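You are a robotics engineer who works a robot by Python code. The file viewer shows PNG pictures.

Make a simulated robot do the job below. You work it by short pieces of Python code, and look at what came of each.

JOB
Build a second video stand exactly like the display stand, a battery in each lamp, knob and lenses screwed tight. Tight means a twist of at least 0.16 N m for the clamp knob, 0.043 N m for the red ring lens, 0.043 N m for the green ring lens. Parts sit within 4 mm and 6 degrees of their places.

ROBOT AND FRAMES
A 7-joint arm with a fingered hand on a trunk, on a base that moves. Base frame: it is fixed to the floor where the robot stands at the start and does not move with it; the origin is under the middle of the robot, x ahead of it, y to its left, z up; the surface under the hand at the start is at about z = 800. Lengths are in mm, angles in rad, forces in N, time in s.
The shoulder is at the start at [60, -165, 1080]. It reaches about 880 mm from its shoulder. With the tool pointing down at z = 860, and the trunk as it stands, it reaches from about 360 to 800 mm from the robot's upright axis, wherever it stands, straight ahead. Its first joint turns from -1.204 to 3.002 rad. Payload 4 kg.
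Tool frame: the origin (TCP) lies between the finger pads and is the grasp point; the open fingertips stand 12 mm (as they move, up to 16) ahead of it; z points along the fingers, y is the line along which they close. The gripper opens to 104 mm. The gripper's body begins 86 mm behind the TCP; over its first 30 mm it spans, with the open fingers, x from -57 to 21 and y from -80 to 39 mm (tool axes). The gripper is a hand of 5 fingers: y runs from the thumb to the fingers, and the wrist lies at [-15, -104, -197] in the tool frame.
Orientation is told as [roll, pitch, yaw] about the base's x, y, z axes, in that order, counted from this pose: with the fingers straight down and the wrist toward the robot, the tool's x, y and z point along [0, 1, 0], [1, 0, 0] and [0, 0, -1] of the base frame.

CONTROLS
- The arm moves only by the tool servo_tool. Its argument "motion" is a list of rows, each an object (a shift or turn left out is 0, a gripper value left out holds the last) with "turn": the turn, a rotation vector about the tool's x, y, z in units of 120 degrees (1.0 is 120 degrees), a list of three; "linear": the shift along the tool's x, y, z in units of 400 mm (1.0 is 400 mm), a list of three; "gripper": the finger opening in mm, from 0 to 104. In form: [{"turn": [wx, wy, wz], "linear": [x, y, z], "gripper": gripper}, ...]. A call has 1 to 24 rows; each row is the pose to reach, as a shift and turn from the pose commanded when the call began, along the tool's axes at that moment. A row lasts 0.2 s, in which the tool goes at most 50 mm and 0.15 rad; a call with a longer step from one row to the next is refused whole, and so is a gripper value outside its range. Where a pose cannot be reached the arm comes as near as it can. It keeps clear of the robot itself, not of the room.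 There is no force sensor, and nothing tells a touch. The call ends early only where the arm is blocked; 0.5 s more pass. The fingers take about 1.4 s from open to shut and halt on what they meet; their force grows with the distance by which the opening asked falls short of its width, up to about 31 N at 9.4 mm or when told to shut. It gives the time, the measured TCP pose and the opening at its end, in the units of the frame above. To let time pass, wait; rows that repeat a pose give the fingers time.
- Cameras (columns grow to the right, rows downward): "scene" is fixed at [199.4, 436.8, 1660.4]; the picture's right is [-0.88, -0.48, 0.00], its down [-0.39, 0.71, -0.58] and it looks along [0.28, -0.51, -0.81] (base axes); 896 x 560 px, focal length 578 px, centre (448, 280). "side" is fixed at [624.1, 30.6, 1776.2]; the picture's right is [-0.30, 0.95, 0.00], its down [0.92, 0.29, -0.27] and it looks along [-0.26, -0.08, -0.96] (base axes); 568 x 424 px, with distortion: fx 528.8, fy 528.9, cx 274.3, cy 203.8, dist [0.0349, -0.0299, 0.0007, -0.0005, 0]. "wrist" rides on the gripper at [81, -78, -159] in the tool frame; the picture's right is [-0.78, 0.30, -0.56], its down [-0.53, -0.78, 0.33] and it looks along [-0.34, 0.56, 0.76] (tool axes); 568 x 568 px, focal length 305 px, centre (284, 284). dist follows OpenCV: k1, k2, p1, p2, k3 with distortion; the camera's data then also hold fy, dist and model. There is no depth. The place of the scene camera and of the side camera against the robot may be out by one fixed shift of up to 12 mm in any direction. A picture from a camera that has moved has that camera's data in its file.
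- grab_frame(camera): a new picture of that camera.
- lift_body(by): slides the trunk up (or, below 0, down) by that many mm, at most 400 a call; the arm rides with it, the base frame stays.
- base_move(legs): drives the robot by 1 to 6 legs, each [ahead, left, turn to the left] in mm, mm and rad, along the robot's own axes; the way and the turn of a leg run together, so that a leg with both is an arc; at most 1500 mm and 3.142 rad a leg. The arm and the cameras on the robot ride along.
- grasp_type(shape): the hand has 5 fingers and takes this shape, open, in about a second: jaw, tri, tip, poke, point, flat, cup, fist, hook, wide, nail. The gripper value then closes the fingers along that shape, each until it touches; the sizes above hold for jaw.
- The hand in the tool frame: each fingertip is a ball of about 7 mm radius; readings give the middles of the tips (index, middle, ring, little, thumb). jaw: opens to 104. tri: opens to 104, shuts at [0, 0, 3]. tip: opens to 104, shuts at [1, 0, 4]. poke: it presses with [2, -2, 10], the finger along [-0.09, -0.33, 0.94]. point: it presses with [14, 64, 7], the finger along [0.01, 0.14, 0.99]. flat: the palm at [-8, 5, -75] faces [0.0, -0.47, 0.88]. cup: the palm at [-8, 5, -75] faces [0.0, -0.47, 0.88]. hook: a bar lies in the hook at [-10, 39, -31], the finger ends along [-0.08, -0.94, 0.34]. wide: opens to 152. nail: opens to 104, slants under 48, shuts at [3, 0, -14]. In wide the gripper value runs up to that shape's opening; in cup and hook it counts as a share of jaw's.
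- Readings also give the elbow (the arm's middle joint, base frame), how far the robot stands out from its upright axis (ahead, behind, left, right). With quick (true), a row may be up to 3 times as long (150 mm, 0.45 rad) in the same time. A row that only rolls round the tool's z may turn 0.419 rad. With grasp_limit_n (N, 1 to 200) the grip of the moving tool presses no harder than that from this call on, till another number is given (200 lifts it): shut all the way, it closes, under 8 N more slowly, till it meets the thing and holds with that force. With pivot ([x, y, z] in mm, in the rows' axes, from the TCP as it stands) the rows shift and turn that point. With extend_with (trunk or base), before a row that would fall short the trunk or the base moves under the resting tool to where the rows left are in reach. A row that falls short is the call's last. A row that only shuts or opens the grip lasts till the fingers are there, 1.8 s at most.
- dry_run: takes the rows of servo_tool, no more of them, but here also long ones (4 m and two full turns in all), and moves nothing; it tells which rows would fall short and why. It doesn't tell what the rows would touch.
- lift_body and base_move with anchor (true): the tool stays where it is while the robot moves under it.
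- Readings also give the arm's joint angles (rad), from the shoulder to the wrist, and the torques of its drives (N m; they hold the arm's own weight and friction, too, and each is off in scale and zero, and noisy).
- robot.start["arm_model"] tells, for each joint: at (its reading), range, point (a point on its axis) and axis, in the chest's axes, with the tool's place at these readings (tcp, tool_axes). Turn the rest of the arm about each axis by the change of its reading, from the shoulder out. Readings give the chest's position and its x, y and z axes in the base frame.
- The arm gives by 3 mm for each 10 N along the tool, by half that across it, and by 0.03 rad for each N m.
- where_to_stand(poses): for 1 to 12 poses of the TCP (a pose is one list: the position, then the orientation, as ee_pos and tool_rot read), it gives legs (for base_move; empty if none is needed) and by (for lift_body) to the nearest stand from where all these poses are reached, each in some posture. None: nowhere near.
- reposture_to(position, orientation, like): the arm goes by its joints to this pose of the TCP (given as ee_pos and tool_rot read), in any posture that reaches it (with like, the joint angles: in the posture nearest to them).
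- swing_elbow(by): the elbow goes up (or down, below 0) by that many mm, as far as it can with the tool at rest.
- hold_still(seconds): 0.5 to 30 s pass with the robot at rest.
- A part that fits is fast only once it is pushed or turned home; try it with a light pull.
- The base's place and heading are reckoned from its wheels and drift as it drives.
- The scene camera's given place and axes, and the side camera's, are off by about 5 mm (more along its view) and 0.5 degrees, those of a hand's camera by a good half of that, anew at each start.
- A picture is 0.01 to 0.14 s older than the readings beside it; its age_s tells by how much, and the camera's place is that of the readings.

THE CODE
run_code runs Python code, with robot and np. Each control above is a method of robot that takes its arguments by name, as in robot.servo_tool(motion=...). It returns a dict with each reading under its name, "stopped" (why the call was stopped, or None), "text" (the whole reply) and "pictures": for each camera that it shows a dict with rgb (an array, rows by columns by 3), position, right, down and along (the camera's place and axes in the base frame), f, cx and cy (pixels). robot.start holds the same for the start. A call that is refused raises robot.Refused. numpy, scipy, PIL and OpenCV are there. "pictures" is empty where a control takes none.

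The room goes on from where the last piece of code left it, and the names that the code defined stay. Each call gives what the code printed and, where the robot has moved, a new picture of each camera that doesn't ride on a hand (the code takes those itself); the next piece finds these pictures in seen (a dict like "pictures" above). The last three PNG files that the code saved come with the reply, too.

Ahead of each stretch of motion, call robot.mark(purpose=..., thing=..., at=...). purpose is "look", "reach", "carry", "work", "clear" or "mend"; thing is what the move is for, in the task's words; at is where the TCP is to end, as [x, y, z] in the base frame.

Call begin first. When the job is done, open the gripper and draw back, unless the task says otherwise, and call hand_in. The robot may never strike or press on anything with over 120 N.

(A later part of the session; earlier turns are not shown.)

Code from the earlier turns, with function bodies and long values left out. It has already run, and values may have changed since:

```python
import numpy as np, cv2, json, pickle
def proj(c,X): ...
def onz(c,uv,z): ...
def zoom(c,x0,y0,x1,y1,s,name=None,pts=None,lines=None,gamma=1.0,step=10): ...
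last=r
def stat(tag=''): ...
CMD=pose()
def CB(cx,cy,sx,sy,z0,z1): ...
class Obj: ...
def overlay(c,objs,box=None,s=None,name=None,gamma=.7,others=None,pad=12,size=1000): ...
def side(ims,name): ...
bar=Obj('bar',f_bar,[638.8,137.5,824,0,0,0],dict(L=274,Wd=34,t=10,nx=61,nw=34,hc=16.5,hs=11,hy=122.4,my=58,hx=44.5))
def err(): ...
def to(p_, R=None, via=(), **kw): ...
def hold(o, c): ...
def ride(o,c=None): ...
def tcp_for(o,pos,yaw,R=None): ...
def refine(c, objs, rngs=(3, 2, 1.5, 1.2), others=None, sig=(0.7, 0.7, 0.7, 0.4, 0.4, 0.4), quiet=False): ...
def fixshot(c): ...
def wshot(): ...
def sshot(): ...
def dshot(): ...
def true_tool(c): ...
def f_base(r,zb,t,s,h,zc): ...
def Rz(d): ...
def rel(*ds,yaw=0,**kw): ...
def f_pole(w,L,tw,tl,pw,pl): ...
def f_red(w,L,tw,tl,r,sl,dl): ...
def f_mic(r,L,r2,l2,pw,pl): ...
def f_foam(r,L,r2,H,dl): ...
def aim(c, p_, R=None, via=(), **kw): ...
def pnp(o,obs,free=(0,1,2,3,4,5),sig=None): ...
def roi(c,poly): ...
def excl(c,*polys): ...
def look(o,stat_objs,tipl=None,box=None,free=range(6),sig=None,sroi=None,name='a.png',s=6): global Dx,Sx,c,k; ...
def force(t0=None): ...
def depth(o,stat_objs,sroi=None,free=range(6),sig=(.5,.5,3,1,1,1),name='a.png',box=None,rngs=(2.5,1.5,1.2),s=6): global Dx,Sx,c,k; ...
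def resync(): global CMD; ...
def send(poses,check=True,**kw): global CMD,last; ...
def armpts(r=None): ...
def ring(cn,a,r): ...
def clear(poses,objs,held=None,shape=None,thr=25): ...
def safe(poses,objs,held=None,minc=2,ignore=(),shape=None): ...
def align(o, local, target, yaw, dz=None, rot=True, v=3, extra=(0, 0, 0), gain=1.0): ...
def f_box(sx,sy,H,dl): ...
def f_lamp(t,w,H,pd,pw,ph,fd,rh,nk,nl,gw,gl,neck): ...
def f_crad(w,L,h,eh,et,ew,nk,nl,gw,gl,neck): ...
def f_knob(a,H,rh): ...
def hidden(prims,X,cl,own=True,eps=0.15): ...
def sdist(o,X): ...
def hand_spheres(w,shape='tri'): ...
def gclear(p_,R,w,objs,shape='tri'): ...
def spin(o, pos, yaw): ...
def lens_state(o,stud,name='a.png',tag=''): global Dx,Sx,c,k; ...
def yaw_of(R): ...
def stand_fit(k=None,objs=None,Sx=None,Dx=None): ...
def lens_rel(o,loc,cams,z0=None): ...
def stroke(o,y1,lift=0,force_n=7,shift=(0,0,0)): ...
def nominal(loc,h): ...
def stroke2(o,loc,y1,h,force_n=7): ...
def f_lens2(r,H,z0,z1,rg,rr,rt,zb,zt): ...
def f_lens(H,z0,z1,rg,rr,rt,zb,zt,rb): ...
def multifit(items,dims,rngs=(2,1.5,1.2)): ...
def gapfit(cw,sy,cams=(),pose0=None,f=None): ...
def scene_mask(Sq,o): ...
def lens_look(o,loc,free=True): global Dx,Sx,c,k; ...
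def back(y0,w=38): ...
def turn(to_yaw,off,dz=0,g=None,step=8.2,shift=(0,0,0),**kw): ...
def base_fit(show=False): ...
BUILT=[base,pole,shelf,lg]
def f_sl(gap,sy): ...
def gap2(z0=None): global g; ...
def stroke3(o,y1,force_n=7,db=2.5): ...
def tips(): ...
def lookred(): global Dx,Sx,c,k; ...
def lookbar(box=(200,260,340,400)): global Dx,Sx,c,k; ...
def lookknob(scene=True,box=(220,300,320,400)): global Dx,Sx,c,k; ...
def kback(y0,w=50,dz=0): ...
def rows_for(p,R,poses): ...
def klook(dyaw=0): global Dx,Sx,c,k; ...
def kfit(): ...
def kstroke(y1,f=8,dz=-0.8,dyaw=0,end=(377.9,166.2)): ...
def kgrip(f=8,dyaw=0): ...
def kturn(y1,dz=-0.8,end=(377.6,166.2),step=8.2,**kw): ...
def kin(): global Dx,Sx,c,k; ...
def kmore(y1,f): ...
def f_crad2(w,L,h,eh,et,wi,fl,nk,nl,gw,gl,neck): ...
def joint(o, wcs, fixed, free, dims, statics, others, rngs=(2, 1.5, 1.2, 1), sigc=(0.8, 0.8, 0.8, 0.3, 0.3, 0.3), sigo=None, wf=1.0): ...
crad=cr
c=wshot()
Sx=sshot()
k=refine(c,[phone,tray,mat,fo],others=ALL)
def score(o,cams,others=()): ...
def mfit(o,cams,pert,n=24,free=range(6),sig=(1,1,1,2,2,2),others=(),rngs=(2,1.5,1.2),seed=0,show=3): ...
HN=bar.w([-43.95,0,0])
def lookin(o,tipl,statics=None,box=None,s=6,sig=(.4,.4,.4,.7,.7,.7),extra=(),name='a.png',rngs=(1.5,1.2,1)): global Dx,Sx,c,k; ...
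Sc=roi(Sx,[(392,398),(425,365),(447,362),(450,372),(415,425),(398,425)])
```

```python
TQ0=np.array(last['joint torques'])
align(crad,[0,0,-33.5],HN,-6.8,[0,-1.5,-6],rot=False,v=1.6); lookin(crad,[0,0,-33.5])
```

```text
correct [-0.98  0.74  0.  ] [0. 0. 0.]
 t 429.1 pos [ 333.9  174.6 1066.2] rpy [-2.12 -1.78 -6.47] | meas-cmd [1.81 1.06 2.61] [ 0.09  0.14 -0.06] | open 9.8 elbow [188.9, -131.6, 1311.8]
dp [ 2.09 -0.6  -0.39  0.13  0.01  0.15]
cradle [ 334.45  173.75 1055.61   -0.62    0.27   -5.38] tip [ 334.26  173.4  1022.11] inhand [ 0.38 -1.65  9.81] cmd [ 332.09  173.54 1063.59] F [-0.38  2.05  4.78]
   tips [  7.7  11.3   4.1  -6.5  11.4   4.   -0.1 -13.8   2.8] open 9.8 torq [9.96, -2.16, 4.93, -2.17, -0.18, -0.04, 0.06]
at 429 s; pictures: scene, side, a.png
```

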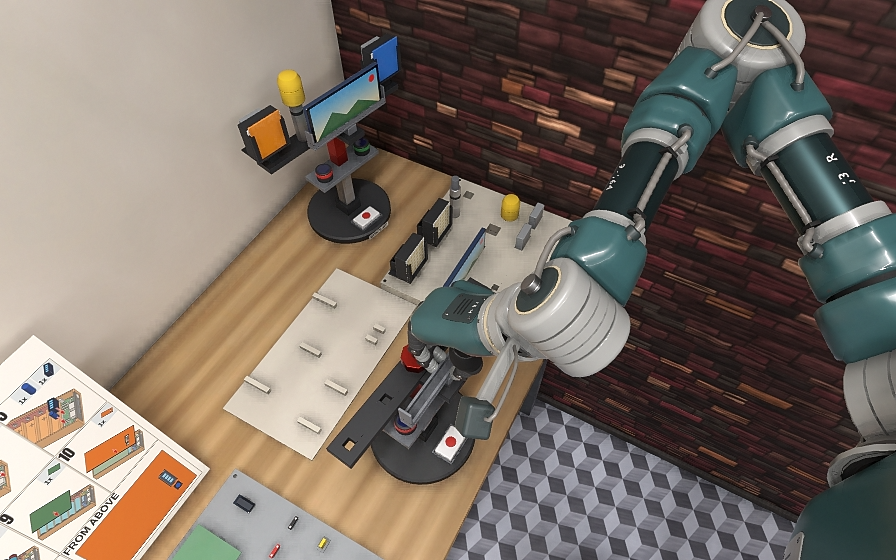

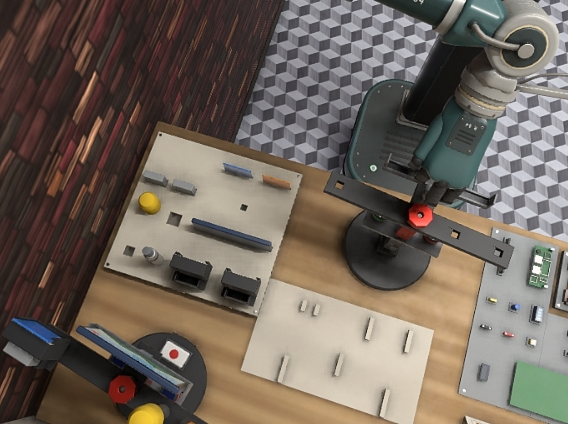

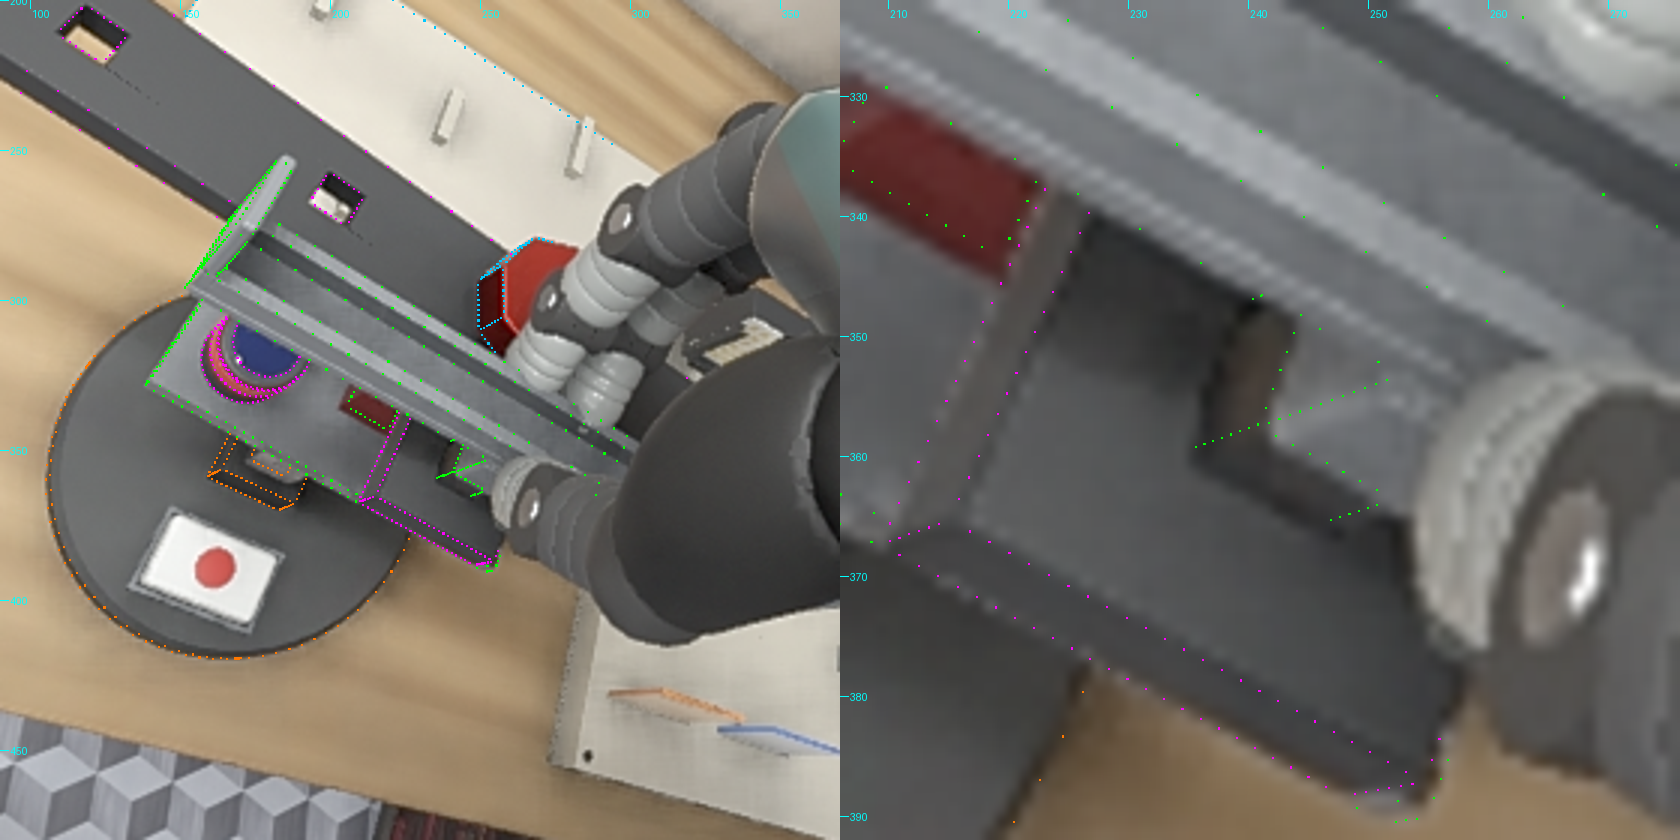

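```python
hs=5.22
HP=[bar.w([-43.95+a*hs,b*hs,0]) for a,b in ((1,1),(-1,1),(-1,-1),(1,-1))]
PP=[crad.w([a*4.9,b*4.9,-33.5]) for a,b in ((1,1),(-1,1),(-1,-1),(1,-1))]
print([np.round(proj(k,p_),1) for p_ in HP]); print([np.round(proj(k,p_),1) for p_ in PP])
print([np.round(proj(Sx,p_),1) for p_ in HP]); print([np.round(proj(Sx,p_),1) for p_ in PP])
side([zoom(c,228,340,262,374,26,gamma=.45),zoom(Sx,432,365,466,399,26,gamma=.5)],'a.png')
```

```text
[array([240.6, 346.3]), array([235.2, 359.3]), array([247. , 366.1]), array([252. , 353.1])]
[array([238.3, 347.8]), array([233.5, 360.1]), array([244.7, 366. ]), array([249.1, 353.8])]
[array([440.1, 382.2]), array([447.4, 387. ]), array([452.6, 380.3]), array([445.3, 375.6])]
[array([440.6, 383.7]), array([447.6, 388. ]), array([452.2, 381.5]), array([445.3, 377.3])]
at 429 s; pictures: a.png
```

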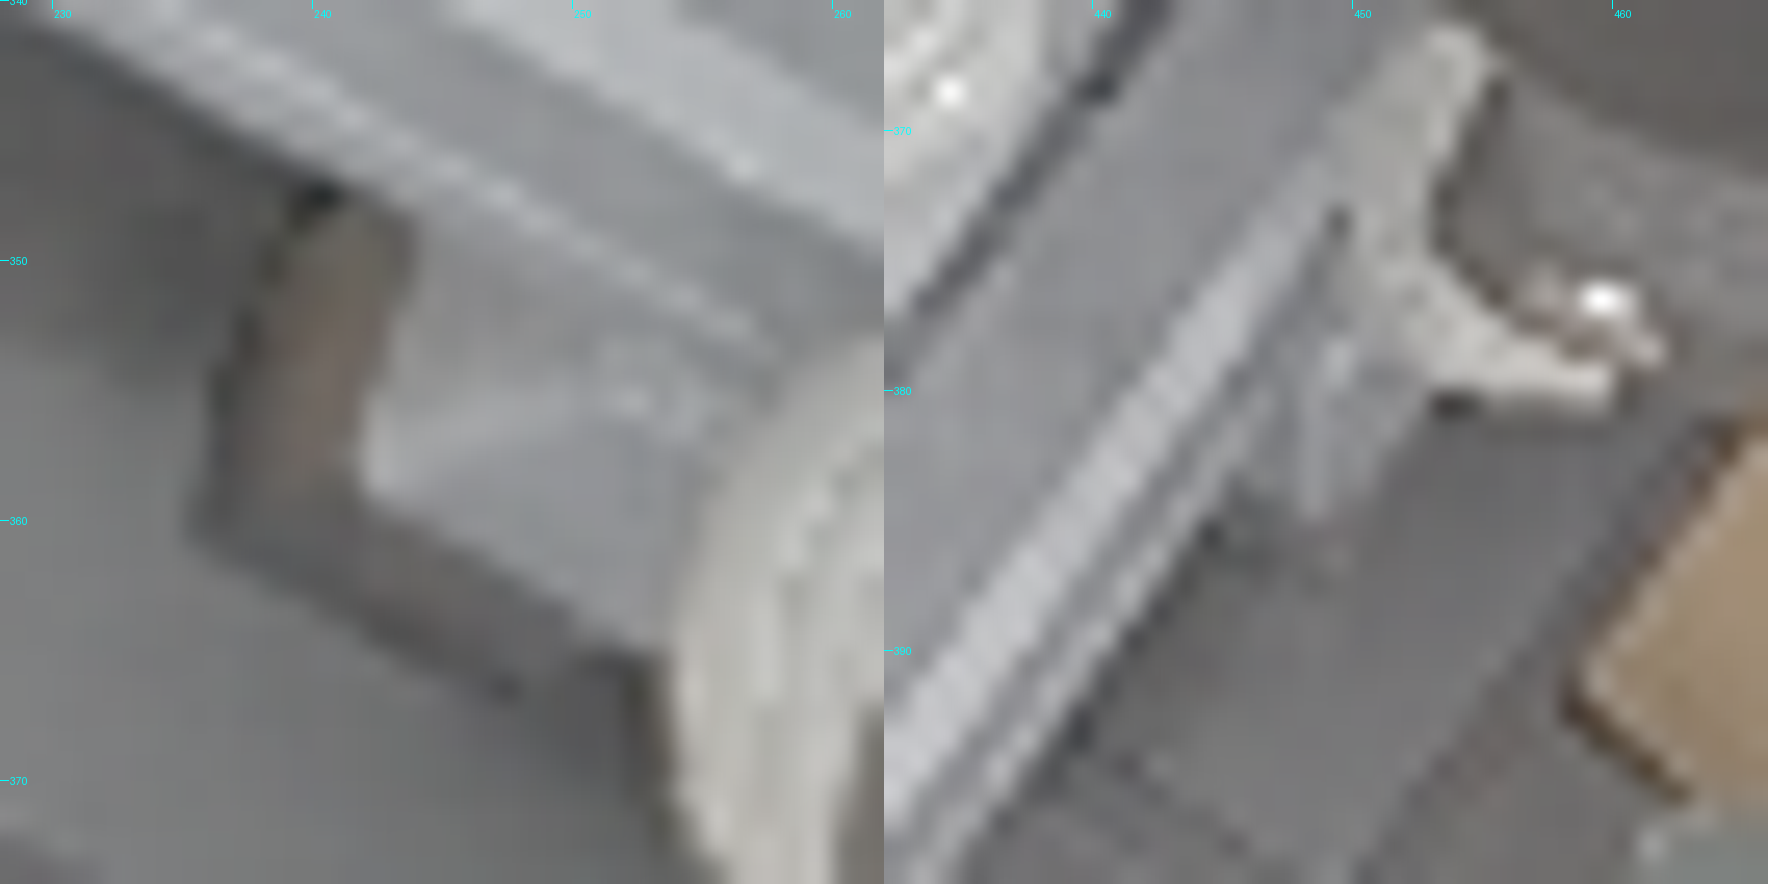

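```python
hold(crad,c)
p,R=CMD; R2=Rz(-1.0)@R
send([(p+[0,0,2],R,None),(p+[0.3,-0.6,3.6],R2,None)]); stat(); lookin(crad,[0,0,-33.5],name='b.png')
HP=[bar.w([-43.95+a*hs,b*hs,0]) for a,b in ((1,1),(-1,1),(-1,-1),(1,-1))]
PP=[crad.w([a*4.9,b*4.9,-33.5]) for a,b in ((1,1),(-1,1),(-1,-1),(1,-1))]
print([np.round(proj(k,p_),1) for p_ in HP]); print([np.round(proj(k,p_),1) for p_ in PP])
side([zoom(c,228,340,262,374,26,gamma=.45),zoom(Sx,432,365,466,399,26,gamma=.5)],'a.png')
```

```text
in hand cradle [ 0.38 -1.65  9.81] [1.45 2.   1.03]
 t 430.0 pos [ 333.8  173.  1066.3] rpy [-2.12 -1.66 -7.45] | meas-cmd [ 1.41  0.06 -0.89] [ 0.1   0.25 -0.04] | open 9.8 elbow [187.1, -132.7, 1313.2]
dp [ 1.29 -0.82 -0.6   0.16 -0.01  0.04]
cradle [ 334.09  172.31 1055.48   -1.53   -0.75   -5.42] tip [ 334.44  171.38 1022.  ] inhand [ 0.27 -1.7   9.81] cmd [ 332.39  172.94 1067.19] F [ 1.32  2.06 -2.51]
   tips [  7.7  11.3   4.1  -6.5  11.4   4.   -0.1 -13.8   2.8] open 9.8 torq [12.59, -2.26, 7.03, -2.1, -0.8, -0.3, 0.17]
[array([239.2, 345.3]), array([233.9, 358.3]), array([245.8, 364.9]), array([250.7, 351.8])]
[array([239.2, 347.5]), array([234.6, 359.9]), array([245.9, 365.6]), array([250.2, 353.3])]
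at 430 s; pictures: scene, side, b.png, a.png
```

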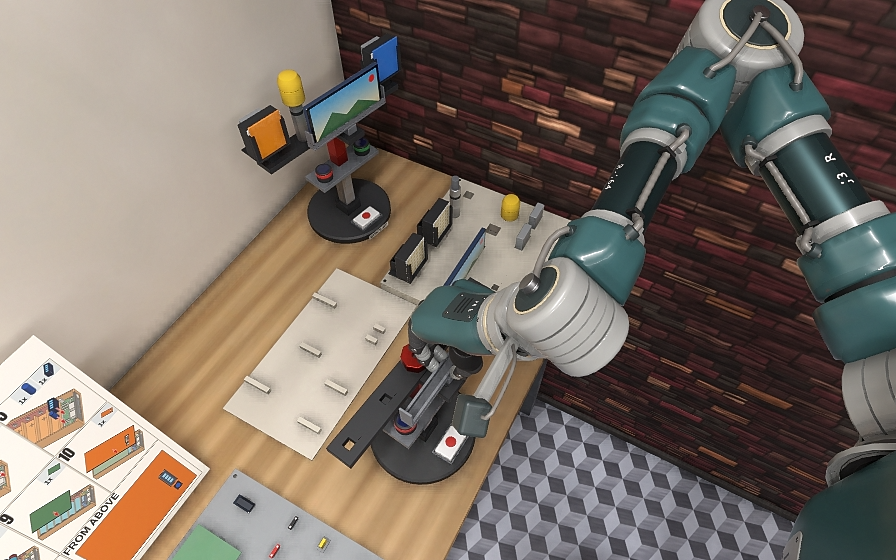

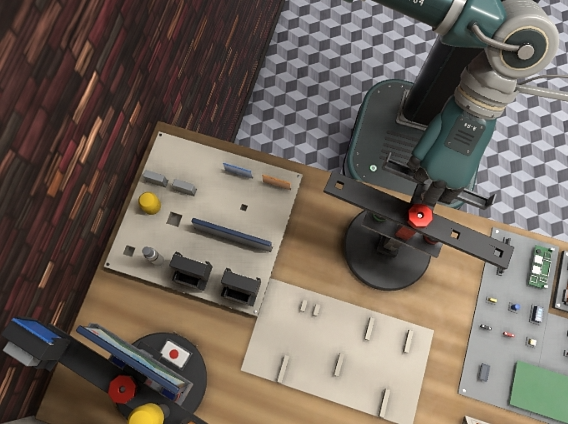

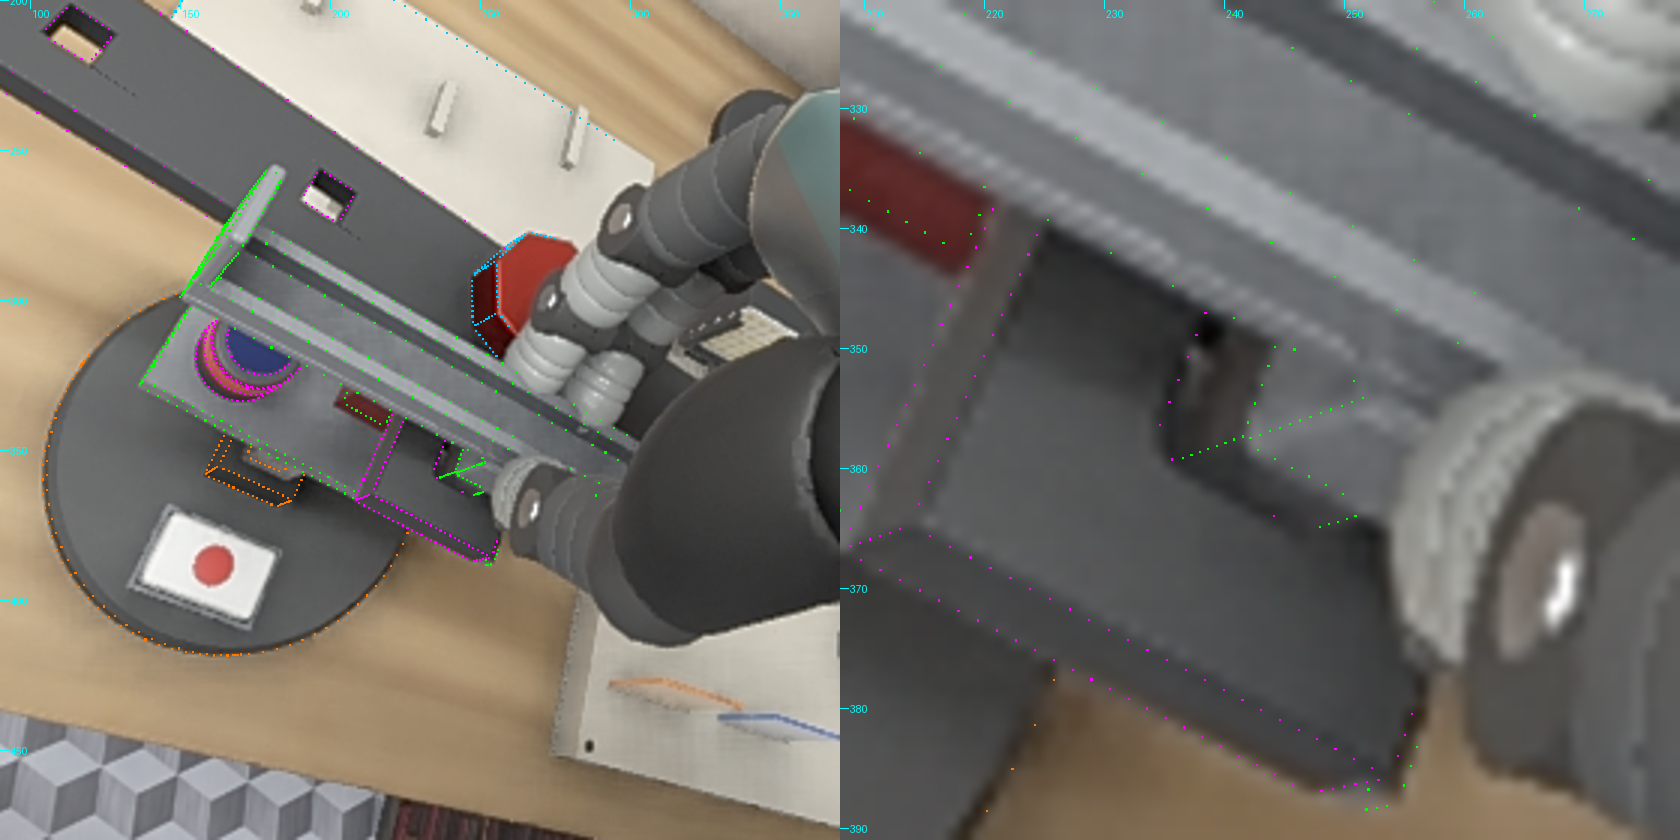

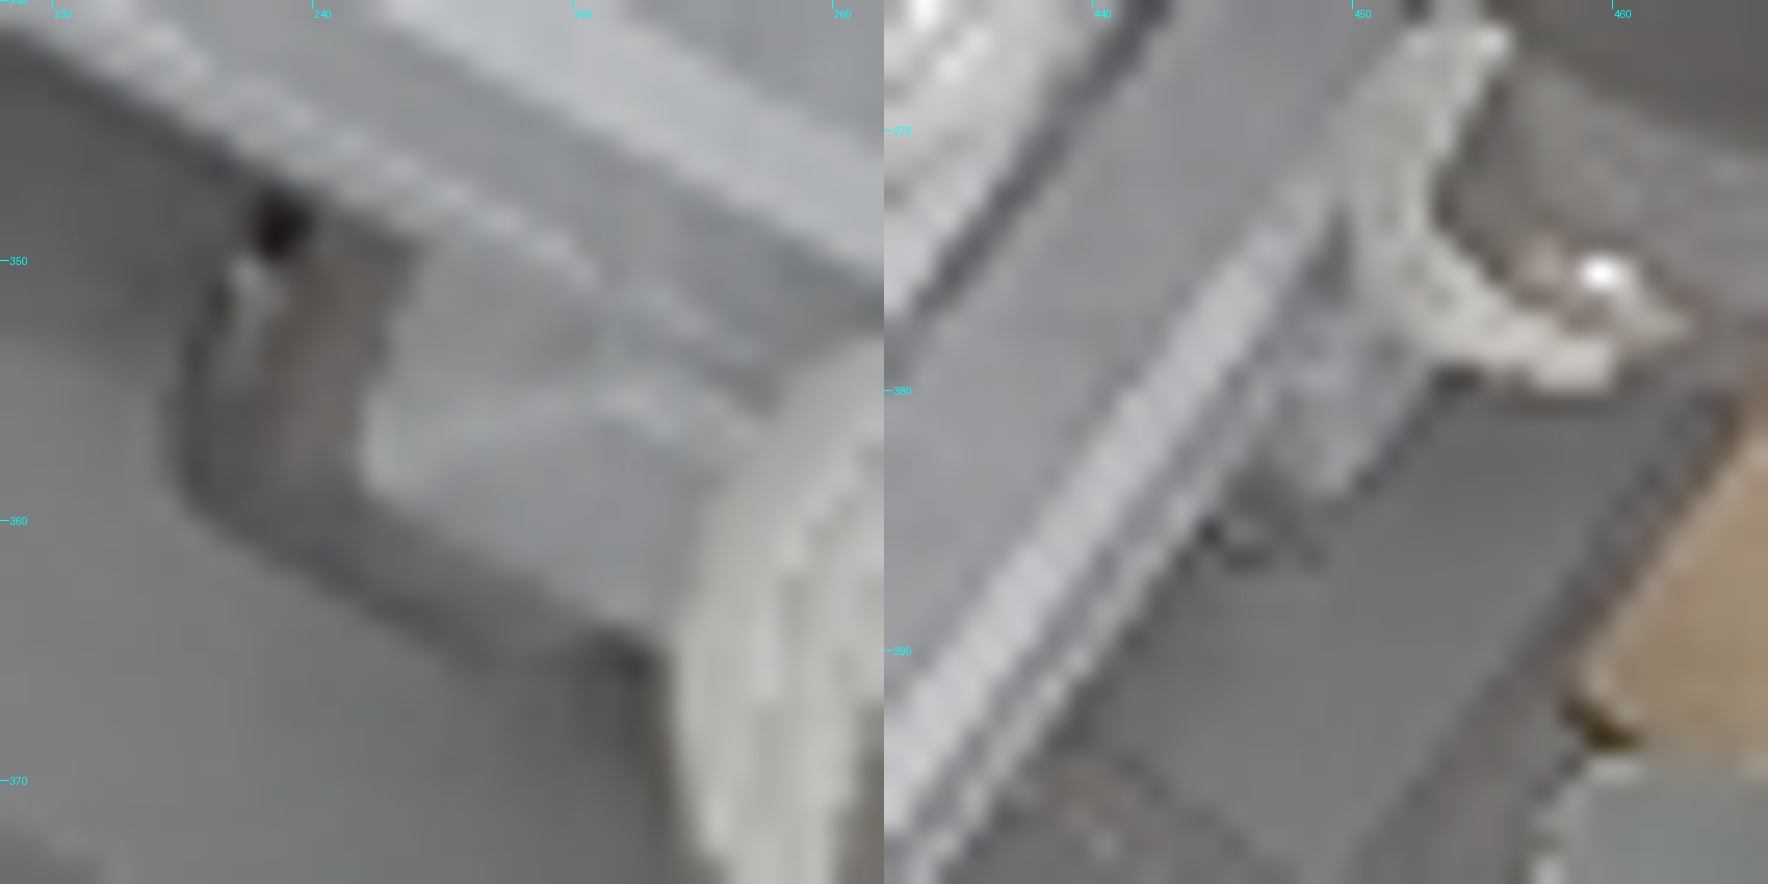

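```python
p,R=CMD; R2=Rz(-0.7)@R
send([(p+[0.2,0.1,2],R,None),(p+[1.2,0.8,2.6],R2,None)]); stat(); lookin(crad,[0,0,-33.5],name='b.png')
HP=[bar.w([-43.95+a*hs,b*hs,0]) for a,b in ((1,1),(-1,1),(-1,-1),(1,-1))]
PP=[crad.w([a*4.9,b*4.9,-33.5]) for a,b in ((1,1),(-1,1),(-1,-1),(1,-1))]
print([np.round(proj(k,p_),1) for p_ in HP]); print([np.round(proj(k,p_),1) for p_ in PP])
side([zoom(c,228,340,262,374,26,gamma=.45),zoom(Sx,432,365,466,399,26,gamma=.5)],'a.png')
```

```text
t 430.7 pos [ 335.9  172.2 1069. ] rpy [-2.06 -1.6  -7.79] | meas-cmd [ 2.31 -1.54 -0.79] [0.17 0.3  0.32] | open 8.3 elbow [184.4, -131.8, 1314.8]
dp [ 1.38 -0.13 -0.35  0.21 -0.    0.04]
cradle [ 335.36  171.77 1057.93   -1.24   -1.12   -9.9 ] tip [ 335.88  170.94 1024.45] inhand [-0.13 -1.71 10.25] cmd [ 333.59  173.74 1069.79] F [ 0.16  0.39 -1.15]
   tips [  7.7  11.3   4.1  -9.1  11.2   3.5  -0.1 -13.8   2.8] open 8.3 torq [12.48, -3.2, 6.81, -2.36, -0.75, -0.31, 0.2]
[array([236.7, 347.6]), array([231.5, 360.8]), array([243.4, 367.1]), array([248.2, 354. ])]
[array([240. , 347.4]), array([234.5, 359.3]), array([245.5, 365.8]), array([250.6, 353.9])]
at 431 s; pictures: scene, side, b.png, a.png
```

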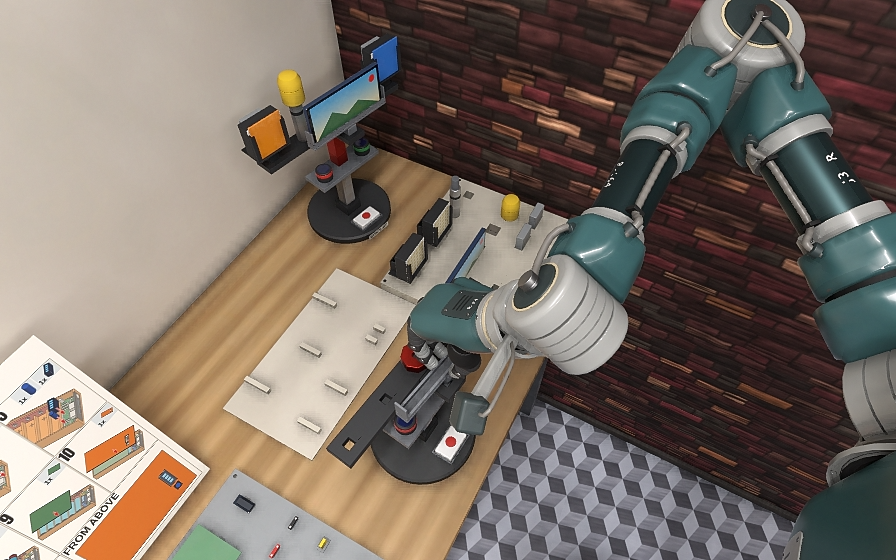

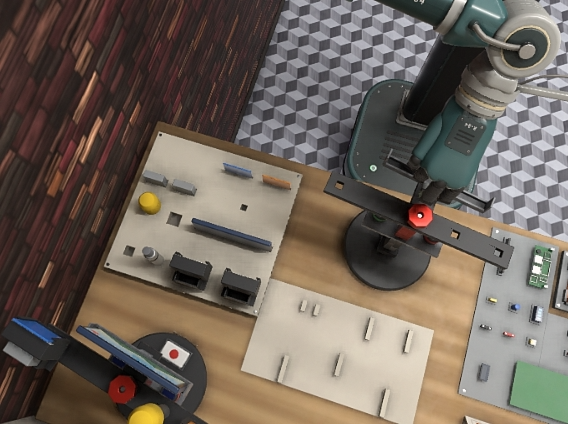

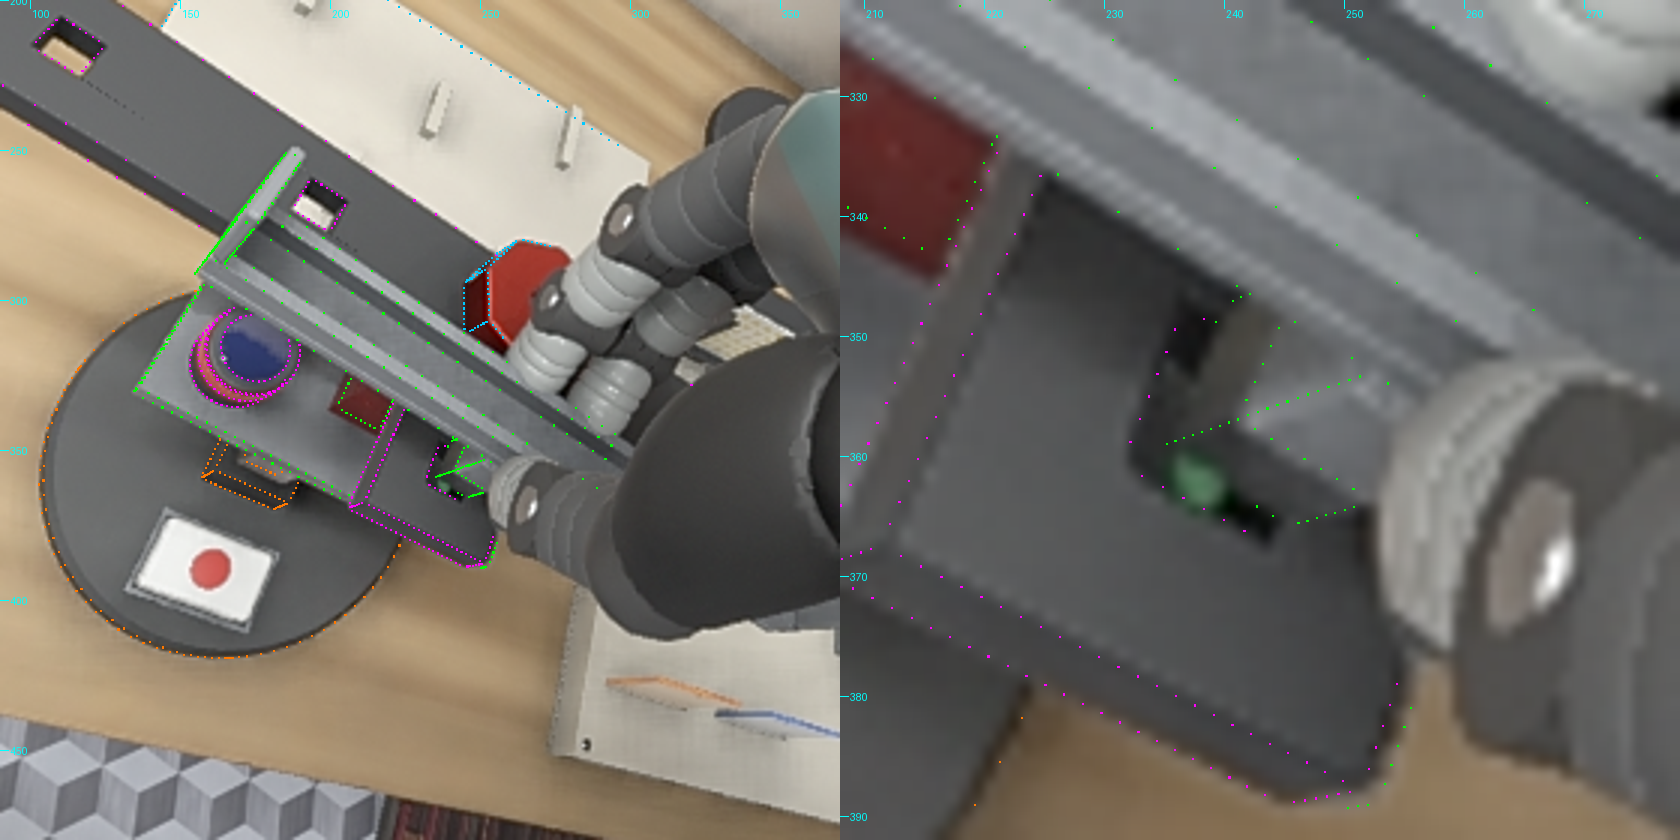

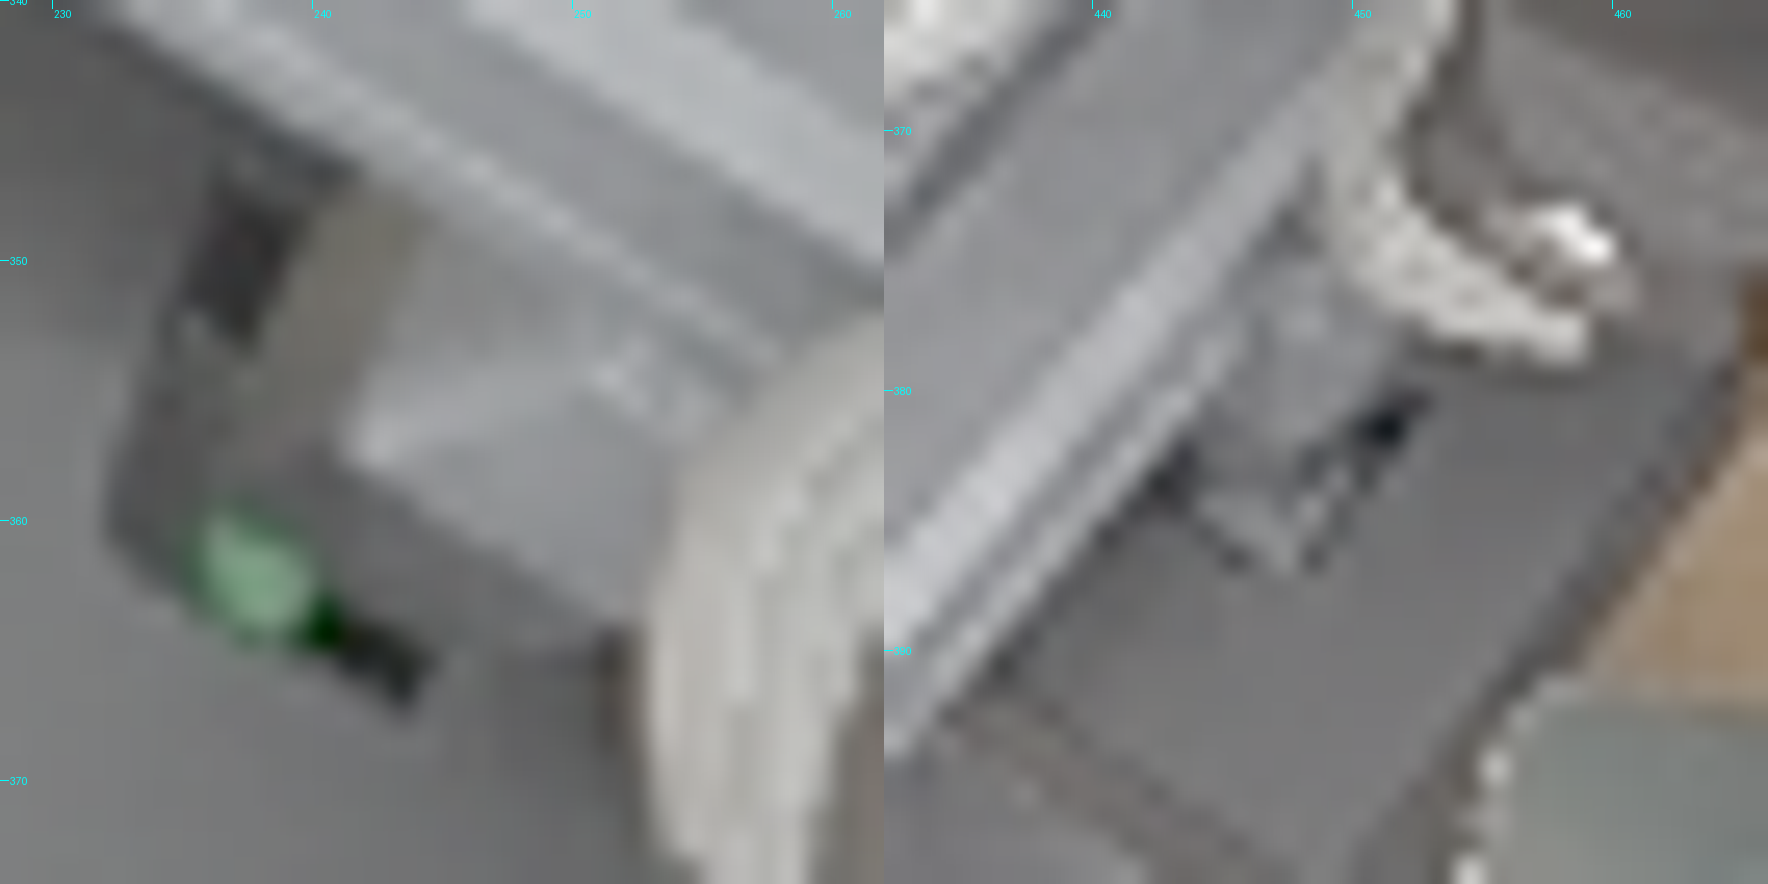

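```python
pg=Obj('peg',lambda:[CB(0,0,9.9,9.9,0,9)],np.r_[crad.w([0,0,-31.7])[:2],1026.7,crad.pose[3:]])
print(pg.pose)
mfit(pg,[k],np.array([.6,.6,0,0,0,0]),n=12,free=(0,1),sig=(2,2),rngs=(1.2,1),others=[Obj('nk',lambda:[CB(0,0,16,16,-15.5,0),CB(0,0,15.7,152,0,10)],crad.pose)])
for uv in [(236,359),(246.5,365.3),(240.7,347.5)]: print(onz(k,uv,1026.7))
print([np.round(pg.w([a*4.95,b*4.95,0]),2) for a,b in ((-1,1),(-1,-1),(1,1))])
overlay(k,[pg],(228,340,262,374),26,'a.png',gamma=.45)
```

```text
[ 335.85  170.98 1026.7    -1.24   -1.12   -9.9 ]
  score 17 [ 335.39  171.44 1026.7    -1.24   -1.12   -9.9 ]
  score 17 [ 335.39  171.44 1026.7    -1.24   -1.12   -9.9 ]
  score 17 [ 335.39  171.44 1026.7    -1.24   -1.12   -9.9 ]
[ 331.66  176.65 1026.7 ]
[ 330.13  167.36 1026.7 ]
[ 340.81  175.39 1026.7 ]
[array([ 331.36,  177.17, 1026.5 ]), array([ 329.66,  167.42, 1026.71]), array([ 341.11,  175.47, 1026.69])]
at 431 s; pictures: a.png
```

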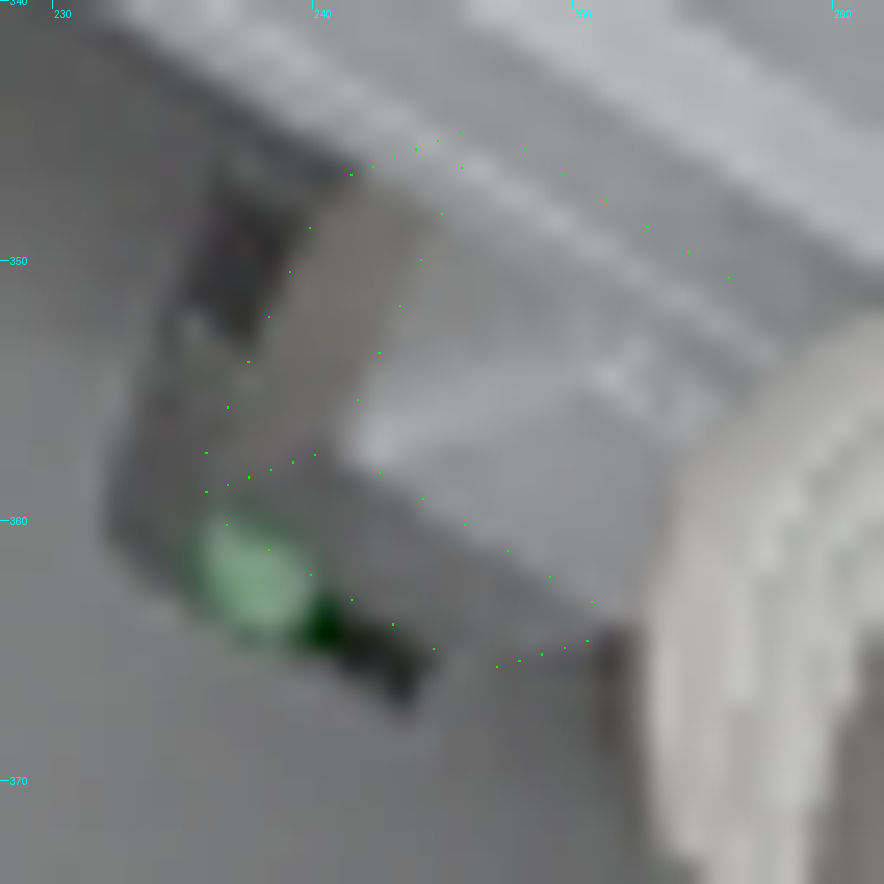

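```python
crad.dims['gl']=16.7; hold(crad,c); TG=np.array([335.0,172.35])
align(crad,[0,0,-31.7],TG,-6.8,[-0.6]); lookin(crad,[0,0,-31.7])
```

```text
in hand cradle [-0.13 -1.71 10.25] [ 0.63  0.53 -2.07]
correct [-0.2   0.42 -0.01] [1.39 0.93 3.11]
 t 431.3 pos [ 335.7  171.4 1068.9] rpy [-0.92 -0.63 -4.87] | meas-cmd [ 2.31 -2.76 -0.28] [0.01 0.21 0.16] | open 8.3 elbow [177.8, -142.5, 1308.1]
dp [ 0.51 -1.19 -0.57  0.21 -0.03 -0.24]
cradle [ 335.13  170.97 1056.9     0.02   -0.24   -7.21] tip [ 335.26  170.96 1025.2 ] inhand [-0.16 -1.38 10.98] cmd [ 333.39  174.16 1069.18] F [ 0.19  0.39 -1.48]
   tips [  7.7  11.3   4.1  -9.1  11.2   3.5  -0.1 -13.8   2.8] open 8.3 torq [12.13, -2.72, 7.46, -2.4, -0.68, -0.1, 0.17]
at 431 s; pictures: scene, side, a.png
```

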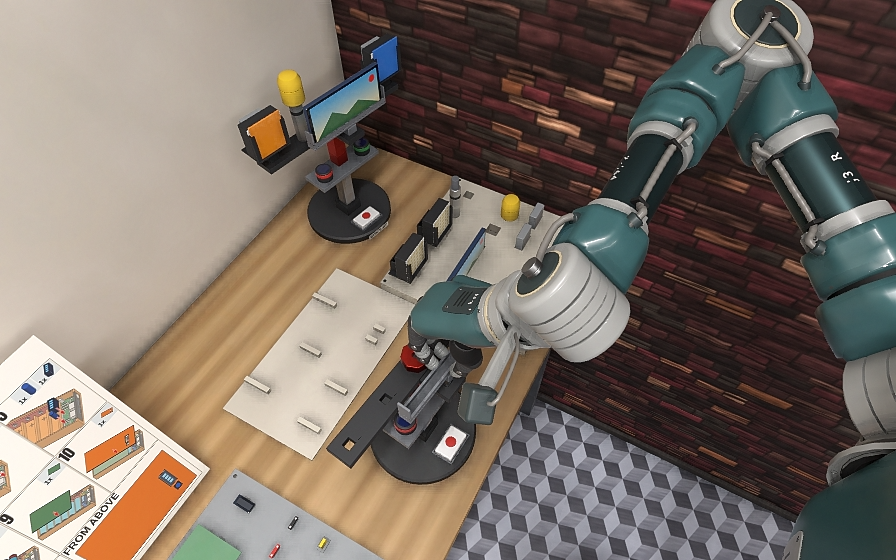

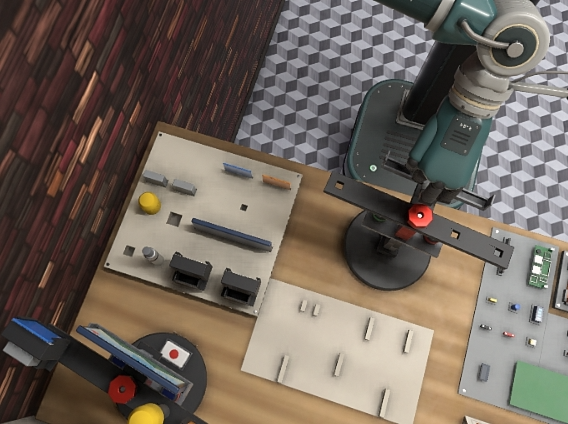

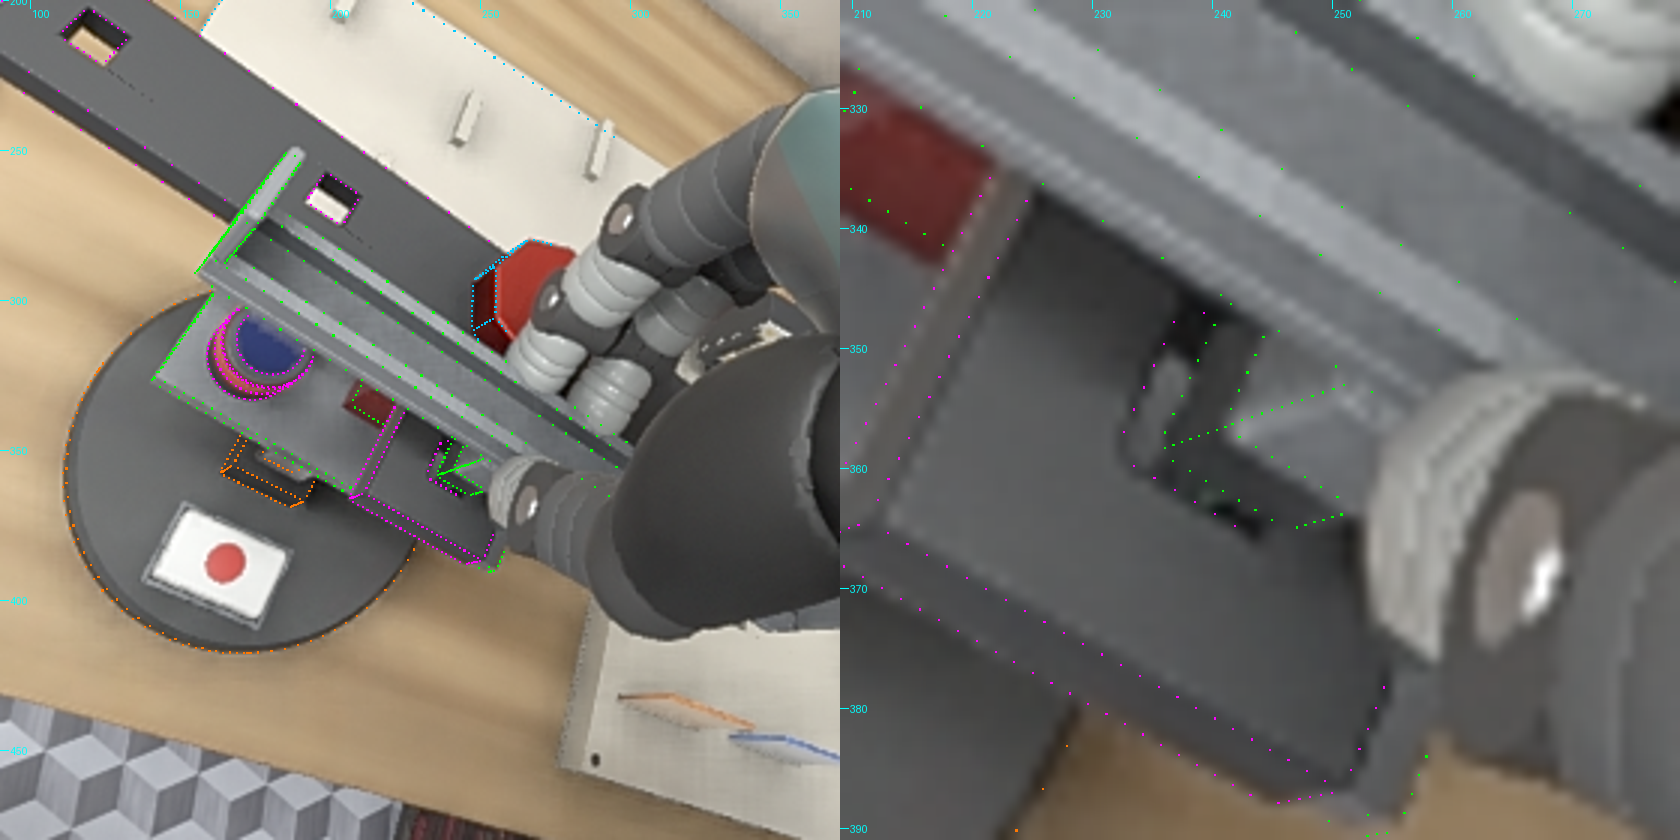

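```python
hold(crad,c); TG=np.array([334.95,172.5])
align(crad,[0,0,-31.7],TG,-6.8,[-0.3],rot=False); lookin(crad,[0,0,-31.7])
```

```text
in hand cradle [-0.16 -1.38 10.98] [ 0.67  0.46 -2.09]
correct [-0.31  1.54  0.  ] [0. 0. 0.]
 t 431.8 pos [ 334.9  173.4 1068.2] rpy [-0.8  -0.63 -4.98] | meas-cmd [ 1.81 -2.3  -0.68] [0.13 0.2  0.05] | open 8.3 elbow [180.4, -137.7, 1310.6]
dp [ 1.54 -0.11 -0.74  0.11 -0.01  0.14]
cradle [ 335.02  173.36 1056.41   -0.01   -0.32   -6.93] tip [ 335.19  173.33 1024.72] inhand [-0.16 -1.34 11.03] cmd [ 333.09  175.7  1068.88] F [ 0.76 -0.45 -0.6 ]
   tips [  7.7  11.3   4.1  -9.1  11.2   3.5  -0.1 -13.8   2.8] open 8.3 torq [11.72, -3.29, 7.18, -1.89, -0.86, -0.24, 0.19]
at 432 s; pictures: scene, side, a.png
```

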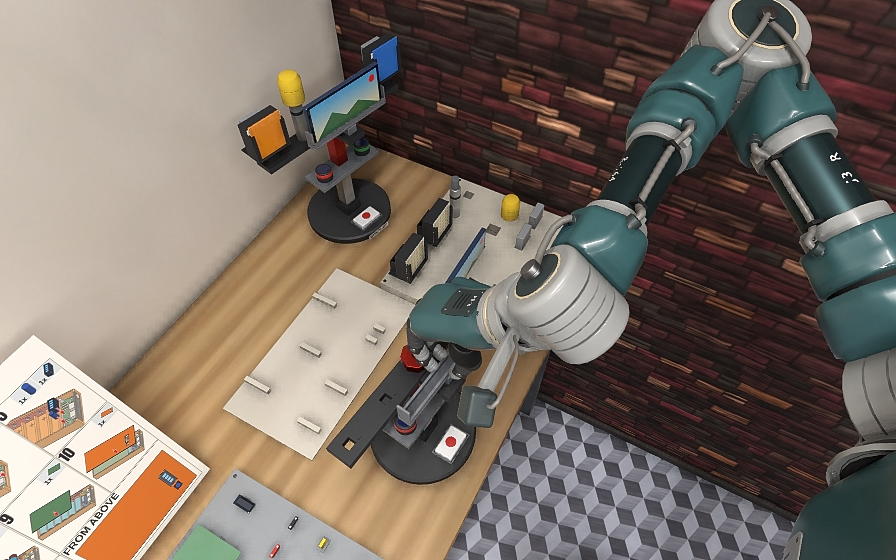

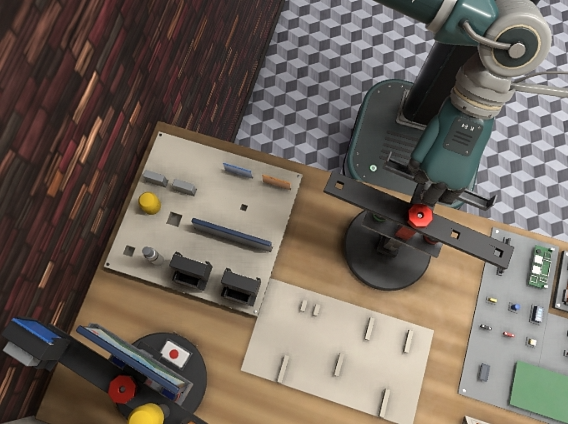

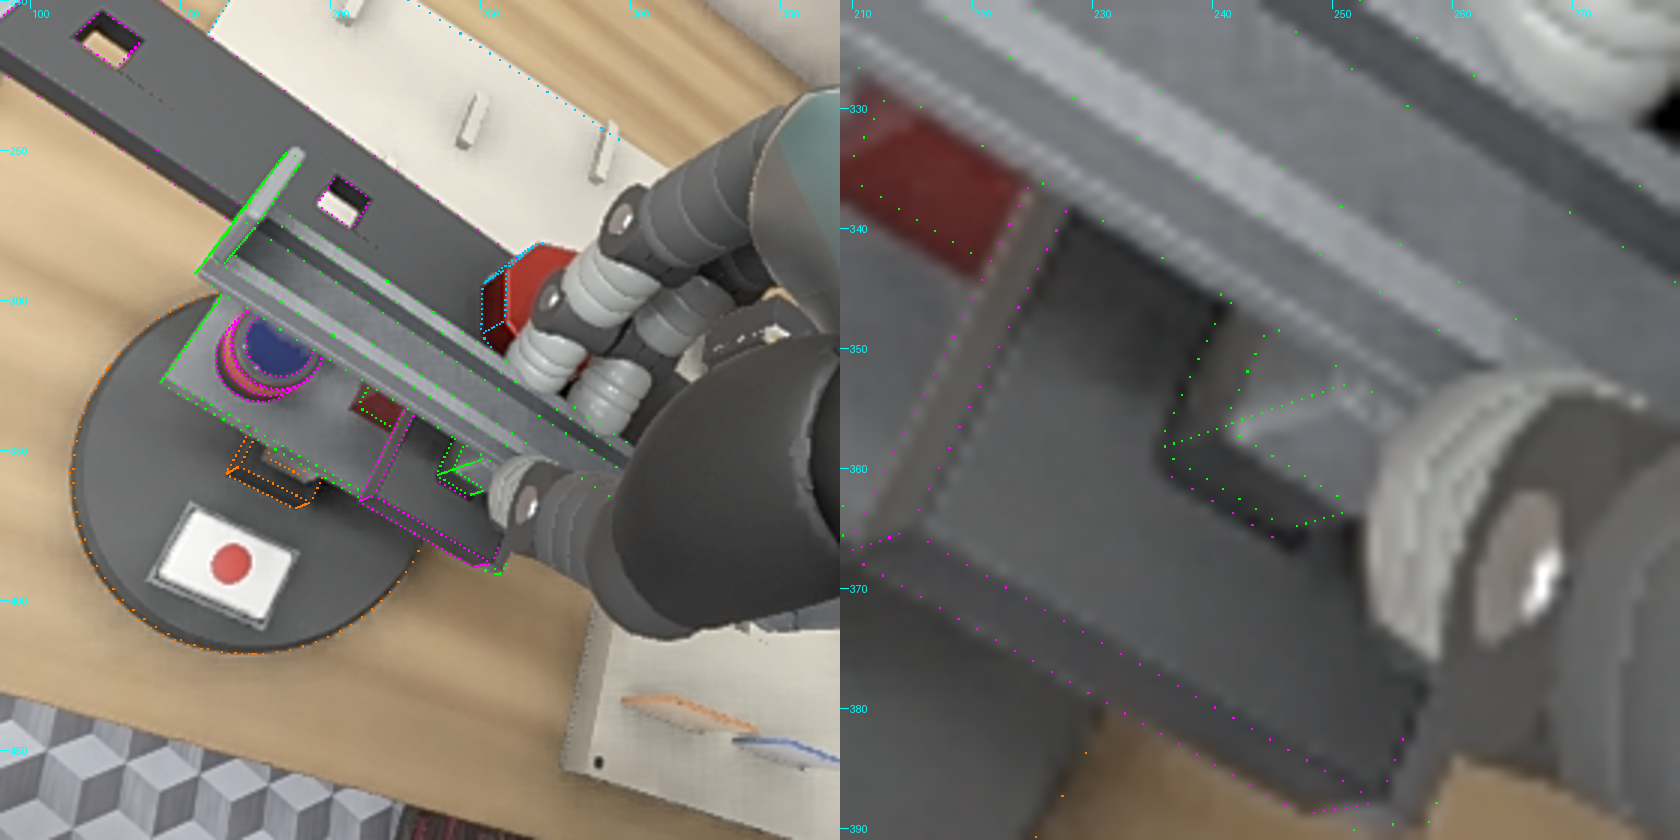

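```python
TQ0=np.array(last['joint torques']); p,R=CMD
send([(p+[-0.3,-1.1,-0.3],R,None),(p+[-0.3,-1.2,-2],R,None),(p+[-0.3,-1.2,-4.3],R,None)]); stat(); lookin(crad,[0,0,-31.7])
```

```text
t 432.8 pos [ 334.5  174.2 1063.3] rpy [-0.92 -0.63 -4.87] | meas-cmd [ 1.71 -0.3  -1.28] [0.01 0.21 0.16] | open 8.3 elbow [181.8, -138.6, 1308.6]
dp [ 1.89 -0.26 -0.6   0.2   0.18  0.1 ]
cradle [ 335.6   173.26 1051.43   -1.26   -1.06   -6.59] tip [ 336.11  172.5  1019.75] inhand [-0.39 -1.06 11.11] cmd [ 332.79  174.5  1064.58] F [-0.16 -0.26  0.52]
   tips [  7.7  11.3   4.1  -9.1  11.2   3.5  -0.1 -13.8   2.8] open 8.3 torq [11.82, -3.46, 6.79, -1.92, -0.71, -0.04, 0.22]
at 433 s; pictures: scene, side, a.png
```

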